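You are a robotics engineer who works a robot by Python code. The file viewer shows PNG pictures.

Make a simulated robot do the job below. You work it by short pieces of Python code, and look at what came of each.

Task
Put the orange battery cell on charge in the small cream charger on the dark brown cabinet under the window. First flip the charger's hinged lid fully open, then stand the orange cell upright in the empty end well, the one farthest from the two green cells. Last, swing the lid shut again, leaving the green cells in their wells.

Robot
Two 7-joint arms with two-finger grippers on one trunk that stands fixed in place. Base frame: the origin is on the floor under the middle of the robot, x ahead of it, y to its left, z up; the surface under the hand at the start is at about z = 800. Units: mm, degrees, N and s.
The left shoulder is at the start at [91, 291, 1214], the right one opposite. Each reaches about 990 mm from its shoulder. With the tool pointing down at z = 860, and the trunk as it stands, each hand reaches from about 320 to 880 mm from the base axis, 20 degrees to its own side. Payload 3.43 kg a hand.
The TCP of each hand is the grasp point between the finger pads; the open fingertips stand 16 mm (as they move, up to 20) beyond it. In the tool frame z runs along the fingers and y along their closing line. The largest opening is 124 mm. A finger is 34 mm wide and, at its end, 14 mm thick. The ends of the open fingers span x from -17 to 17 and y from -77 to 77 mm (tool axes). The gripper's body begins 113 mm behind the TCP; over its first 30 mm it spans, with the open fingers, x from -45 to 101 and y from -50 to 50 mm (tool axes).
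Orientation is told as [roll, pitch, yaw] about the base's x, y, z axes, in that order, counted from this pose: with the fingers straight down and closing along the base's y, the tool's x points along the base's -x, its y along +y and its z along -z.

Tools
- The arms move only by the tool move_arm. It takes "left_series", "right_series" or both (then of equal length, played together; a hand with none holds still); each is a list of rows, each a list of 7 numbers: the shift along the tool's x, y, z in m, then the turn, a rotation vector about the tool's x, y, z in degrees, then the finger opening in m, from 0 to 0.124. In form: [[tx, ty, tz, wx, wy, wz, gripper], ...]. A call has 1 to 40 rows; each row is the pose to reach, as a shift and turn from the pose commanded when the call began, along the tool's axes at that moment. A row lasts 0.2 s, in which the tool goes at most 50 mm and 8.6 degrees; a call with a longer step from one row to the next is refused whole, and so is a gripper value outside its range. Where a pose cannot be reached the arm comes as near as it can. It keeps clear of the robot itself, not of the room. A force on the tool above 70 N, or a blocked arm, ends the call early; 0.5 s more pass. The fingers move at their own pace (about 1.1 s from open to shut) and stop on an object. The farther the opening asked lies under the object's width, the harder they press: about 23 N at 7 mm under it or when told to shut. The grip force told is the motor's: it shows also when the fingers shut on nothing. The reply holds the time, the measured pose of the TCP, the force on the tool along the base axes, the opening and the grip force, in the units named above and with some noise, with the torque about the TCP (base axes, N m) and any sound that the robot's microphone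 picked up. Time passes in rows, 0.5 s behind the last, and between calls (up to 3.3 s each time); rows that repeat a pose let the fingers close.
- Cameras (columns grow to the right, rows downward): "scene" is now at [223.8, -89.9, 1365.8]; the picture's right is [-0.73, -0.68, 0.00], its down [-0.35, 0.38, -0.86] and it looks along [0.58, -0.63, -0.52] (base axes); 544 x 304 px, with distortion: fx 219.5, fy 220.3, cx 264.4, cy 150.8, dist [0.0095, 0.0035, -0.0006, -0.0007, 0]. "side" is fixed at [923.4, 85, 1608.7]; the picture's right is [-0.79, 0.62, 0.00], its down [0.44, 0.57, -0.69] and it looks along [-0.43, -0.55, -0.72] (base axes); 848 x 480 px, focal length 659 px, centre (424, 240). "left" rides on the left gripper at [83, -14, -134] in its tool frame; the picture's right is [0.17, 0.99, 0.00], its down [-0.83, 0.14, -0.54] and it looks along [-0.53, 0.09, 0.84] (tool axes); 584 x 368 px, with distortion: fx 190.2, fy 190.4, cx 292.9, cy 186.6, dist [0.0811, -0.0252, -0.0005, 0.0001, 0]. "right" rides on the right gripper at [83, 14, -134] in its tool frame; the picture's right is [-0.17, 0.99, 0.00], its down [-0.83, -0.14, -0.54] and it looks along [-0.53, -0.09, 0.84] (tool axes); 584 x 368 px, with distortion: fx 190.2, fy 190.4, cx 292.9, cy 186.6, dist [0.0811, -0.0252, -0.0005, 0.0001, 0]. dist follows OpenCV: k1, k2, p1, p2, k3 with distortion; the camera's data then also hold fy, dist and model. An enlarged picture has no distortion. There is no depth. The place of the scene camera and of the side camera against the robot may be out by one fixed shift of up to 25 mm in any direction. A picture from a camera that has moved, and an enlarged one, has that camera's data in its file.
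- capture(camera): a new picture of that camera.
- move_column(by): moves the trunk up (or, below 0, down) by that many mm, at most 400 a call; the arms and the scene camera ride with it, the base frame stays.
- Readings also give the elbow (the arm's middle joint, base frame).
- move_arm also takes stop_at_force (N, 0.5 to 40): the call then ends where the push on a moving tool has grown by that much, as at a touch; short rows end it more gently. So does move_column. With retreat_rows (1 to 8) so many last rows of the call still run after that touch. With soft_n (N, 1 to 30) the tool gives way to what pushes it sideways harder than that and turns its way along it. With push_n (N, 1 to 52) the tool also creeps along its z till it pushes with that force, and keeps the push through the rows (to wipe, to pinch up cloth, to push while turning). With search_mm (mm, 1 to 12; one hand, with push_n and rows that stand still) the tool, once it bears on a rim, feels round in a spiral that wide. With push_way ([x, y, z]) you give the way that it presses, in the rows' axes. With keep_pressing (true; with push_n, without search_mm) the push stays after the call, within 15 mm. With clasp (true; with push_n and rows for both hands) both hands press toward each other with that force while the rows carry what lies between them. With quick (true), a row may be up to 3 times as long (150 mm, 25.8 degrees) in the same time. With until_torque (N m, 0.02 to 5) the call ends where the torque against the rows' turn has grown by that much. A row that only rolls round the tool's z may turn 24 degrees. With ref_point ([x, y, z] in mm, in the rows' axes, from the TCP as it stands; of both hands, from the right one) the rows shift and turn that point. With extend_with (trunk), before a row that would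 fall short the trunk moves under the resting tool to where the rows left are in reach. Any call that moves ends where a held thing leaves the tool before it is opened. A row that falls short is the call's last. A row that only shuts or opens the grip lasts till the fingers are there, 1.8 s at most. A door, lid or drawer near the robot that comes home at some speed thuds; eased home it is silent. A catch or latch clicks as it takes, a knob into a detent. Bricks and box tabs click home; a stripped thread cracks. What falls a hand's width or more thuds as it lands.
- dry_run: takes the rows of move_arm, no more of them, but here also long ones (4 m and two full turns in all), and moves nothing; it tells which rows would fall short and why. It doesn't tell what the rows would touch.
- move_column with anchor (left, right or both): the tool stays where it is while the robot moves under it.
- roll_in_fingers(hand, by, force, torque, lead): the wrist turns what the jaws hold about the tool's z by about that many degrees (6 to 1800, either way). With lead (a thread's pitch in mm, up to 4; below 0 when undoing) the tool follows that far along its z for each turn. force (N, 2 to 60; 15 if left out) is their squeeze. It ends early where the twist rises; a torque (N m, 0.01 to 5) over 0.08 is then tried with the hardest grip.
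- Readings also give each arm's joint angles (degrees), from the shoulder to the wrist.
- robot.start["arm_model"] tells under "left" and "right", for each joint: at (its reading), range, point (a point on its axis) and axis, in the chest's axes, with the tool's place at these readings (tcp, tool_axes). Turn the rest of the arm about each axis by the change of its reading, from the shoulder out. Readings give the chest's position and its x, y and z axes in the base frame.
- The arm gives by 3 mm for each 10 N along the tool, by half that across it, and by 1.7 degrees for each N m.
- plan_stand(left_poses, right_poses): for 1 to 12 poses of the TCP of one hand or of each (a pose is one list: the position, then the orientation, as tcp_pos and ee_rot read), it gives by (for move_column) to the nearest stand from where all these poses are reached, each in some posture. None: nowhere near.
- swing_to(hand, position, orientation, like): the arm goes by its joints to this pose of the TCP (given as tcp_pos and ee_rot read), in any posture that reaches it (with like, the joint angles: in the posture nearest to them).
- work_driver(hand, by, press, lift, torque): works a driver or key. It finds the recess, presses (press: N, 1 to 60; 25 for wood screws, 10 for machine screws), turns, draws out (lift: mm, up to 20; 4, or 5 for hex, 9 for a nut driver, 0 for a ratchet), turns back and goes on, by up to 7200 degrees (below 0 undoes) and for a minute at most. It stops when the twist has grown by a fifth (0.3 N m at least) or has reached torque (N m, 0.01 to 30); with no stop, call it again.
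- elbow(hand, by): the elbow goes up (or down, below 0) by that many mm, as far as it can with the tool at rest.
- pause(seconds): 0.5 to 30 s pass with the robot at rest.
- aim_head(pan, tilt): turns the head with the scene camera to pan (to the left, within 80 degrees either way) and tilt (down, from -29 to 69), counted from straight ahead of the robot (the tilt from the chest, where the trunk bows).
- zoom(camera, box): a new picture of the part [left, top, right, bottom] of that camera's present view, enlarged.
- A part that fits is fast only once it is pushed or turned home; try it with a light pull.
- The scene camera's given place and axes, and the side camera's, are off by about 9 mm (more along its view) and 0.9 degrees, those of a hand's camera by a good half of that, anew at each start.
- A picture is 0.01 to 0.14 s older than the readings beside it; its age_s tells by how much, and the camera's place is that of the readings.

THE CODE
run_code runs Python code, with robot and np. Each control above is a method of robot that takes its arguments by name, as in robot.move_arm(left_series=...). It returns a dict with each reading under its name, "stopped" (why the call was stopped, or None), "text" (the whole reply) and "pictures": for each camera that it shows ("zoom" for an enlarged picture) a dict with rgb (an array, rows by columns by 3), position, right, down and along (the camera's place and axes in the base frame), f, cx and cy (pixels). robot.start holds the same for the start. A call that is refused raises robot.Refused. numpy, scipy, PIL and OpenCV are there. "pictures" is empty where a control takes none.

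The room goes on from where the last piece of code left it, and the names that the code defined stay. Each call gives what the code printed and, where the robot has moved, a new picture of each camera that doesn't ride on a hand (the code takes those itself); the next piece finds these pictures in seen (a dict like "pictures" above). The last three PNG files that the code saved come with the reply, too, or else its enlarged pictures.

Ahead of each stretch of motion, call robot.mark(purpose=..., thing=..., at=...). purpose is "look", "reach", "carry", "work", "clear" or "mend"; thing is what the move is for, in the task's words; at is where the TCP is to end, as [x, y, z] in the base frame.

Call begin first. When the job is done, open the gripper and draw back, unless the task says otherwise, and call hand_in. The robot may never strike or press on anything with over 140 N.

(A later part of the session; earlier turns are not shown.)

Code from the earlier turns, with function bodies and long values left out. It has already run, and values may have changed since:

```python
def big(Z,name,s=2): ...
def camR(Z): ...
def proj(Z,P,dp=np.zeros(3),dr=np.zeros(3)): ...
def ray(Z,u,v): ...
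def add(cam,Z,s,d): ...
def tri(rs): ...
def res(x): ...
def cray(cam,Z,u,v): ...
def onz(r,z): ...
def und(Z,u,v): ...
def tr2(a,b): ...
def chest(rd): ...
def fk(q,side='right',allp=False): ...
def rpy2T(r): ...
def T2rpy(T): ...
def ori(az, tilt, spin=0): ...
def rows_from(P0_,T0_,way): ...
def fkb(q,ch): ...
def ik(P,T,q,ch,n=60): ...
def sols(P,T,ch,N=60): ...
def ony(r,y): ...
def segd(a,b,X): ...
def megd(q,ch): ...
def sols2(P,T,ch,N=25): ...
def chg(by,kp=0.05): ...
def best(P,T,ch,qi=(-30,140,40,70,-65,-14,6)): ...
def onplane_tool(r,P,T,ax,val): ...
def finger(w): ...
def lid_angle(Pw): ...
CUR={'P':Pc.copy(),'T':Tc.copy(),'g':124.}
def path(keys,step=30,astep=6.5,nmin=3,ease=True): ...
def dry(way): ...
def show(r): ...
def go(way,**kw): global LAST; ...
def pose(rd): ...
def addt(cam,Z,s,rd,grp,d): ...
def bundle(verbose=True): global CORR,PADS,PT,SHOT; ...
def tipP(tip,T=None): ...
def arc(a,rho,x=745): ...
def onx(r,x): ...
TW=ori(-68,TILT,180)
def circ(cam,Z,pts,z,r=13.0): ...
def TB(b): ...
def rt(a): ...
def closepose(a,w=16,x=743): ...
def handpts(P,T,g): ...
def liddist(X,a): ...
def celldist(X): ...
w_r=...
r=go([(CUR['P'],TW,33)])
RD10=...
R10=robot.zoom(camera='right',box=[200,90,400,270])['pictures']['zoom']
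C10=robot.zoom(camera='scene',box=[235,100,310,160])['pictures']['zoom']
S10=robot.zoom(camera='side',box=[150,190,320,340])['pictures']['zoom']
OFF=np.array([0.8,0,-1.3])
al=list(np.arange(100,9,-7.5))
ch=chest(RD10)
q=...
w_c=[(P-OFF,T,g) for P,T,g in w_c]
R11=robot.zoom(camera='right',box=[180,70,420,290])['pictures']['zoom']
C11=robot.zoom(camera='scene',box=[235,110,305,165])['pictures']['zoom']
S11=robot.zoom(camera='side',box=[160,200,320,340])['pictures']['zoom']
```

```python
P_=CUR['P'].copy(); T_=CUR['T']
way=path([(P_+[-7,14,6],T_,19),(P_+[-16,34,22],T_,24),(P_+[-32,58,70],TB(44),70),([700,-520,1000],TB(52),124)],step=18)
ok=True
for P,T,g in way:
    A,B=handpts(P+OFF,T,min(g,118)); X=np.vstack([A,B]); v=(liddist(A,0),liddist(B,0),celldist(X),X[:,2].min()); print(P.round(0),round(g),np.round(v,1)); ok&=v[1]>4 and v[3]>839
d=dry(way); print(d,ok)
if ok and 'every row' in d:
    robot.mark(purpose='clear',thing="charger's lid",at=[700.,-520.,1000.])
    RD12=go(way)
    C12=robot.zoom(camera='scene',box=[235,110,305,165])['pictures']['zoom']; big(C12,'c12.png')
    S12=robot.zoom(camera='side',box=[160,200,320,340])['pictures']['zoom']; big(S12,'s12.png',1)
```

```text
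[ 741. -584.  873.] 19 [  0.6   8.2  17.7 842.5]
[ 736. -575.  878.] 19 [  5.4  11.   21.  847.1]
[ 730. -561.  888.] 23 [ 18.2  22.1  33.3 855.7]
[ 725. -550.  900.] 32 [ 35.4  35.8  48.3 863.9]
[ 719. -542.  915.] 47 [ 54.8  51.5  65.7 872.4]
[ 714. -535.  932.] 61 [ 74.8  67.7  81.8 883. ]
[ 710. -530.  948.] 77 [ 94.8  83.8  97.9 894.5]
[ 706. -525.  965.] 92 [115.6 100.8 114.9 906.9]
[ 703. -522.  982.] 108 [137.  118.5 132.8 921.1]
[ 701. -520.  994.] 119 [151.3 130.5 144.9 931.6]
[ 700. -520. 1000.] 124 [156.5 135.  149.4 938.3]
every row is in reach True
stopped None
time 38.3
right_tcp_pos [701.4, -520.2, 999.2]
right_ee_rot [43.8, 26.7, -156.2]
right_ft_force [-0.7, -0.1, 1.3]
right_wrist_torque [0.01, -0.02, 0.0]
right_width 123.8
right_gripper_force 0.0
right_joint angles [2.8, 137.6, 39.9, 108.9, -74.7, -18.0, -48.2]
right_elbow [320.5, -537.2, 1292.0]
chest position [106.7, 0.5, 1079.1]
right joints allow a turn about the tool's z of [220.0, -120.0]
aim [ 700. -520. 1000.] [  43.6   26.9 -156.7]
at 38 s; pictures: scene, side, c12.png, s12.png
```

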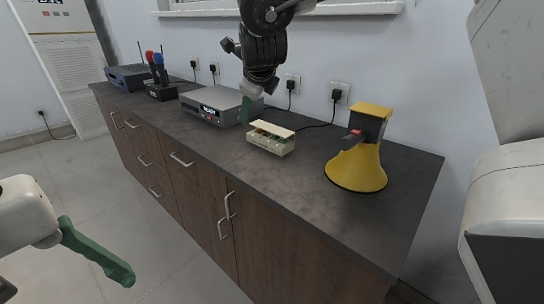

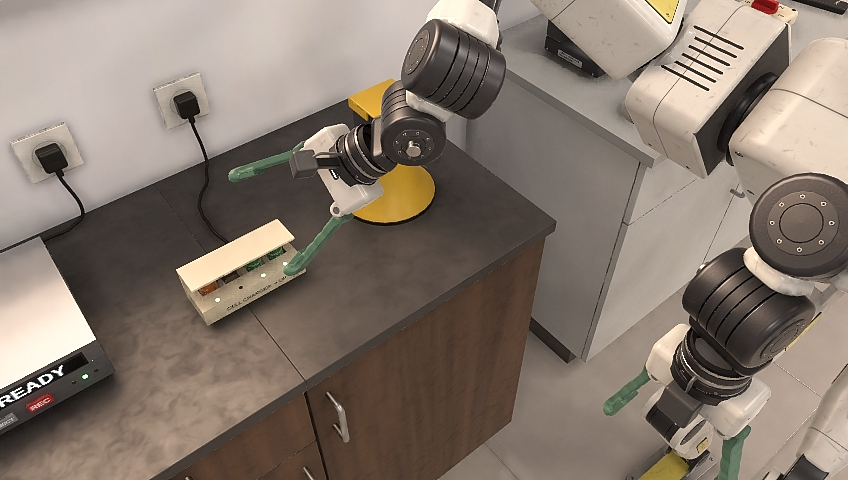

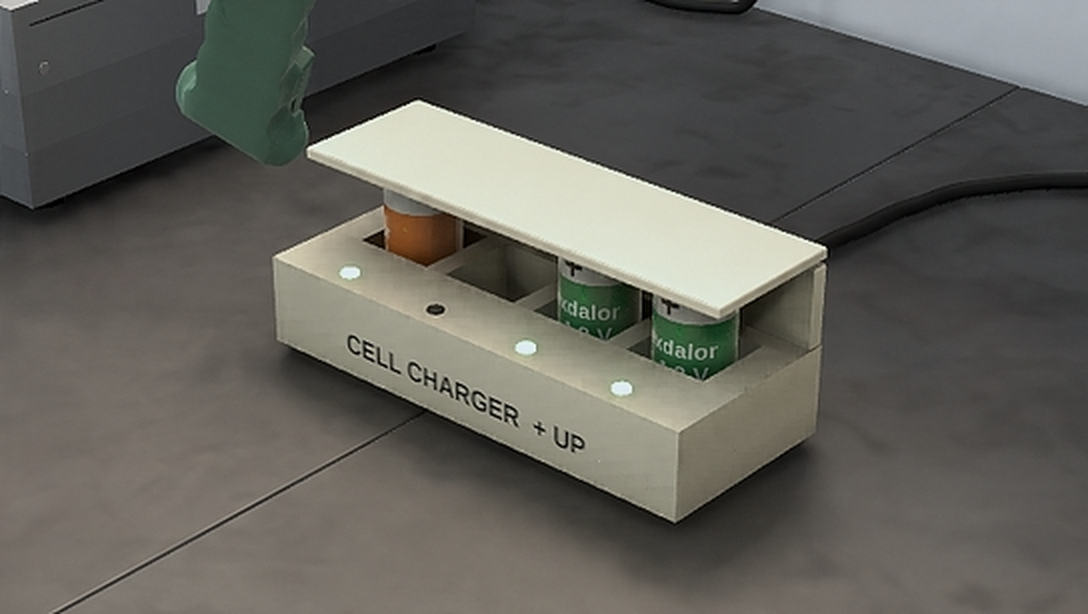

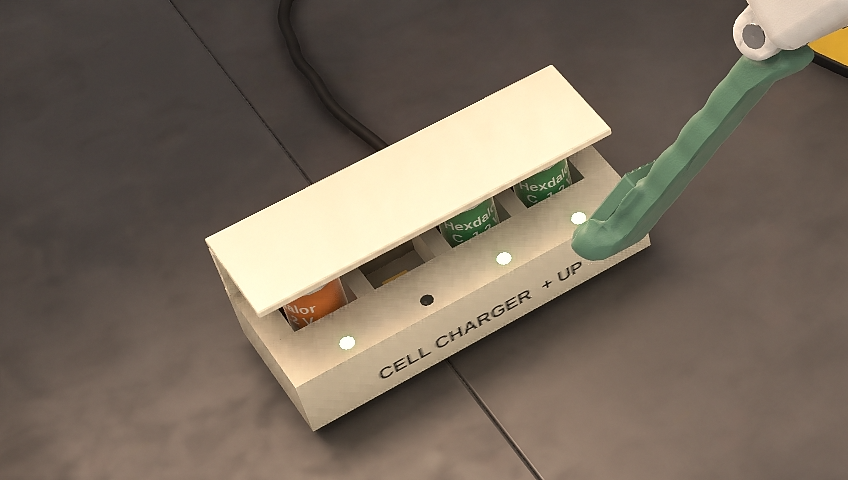

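Request:
hand_in()

```text
Handed in.
```

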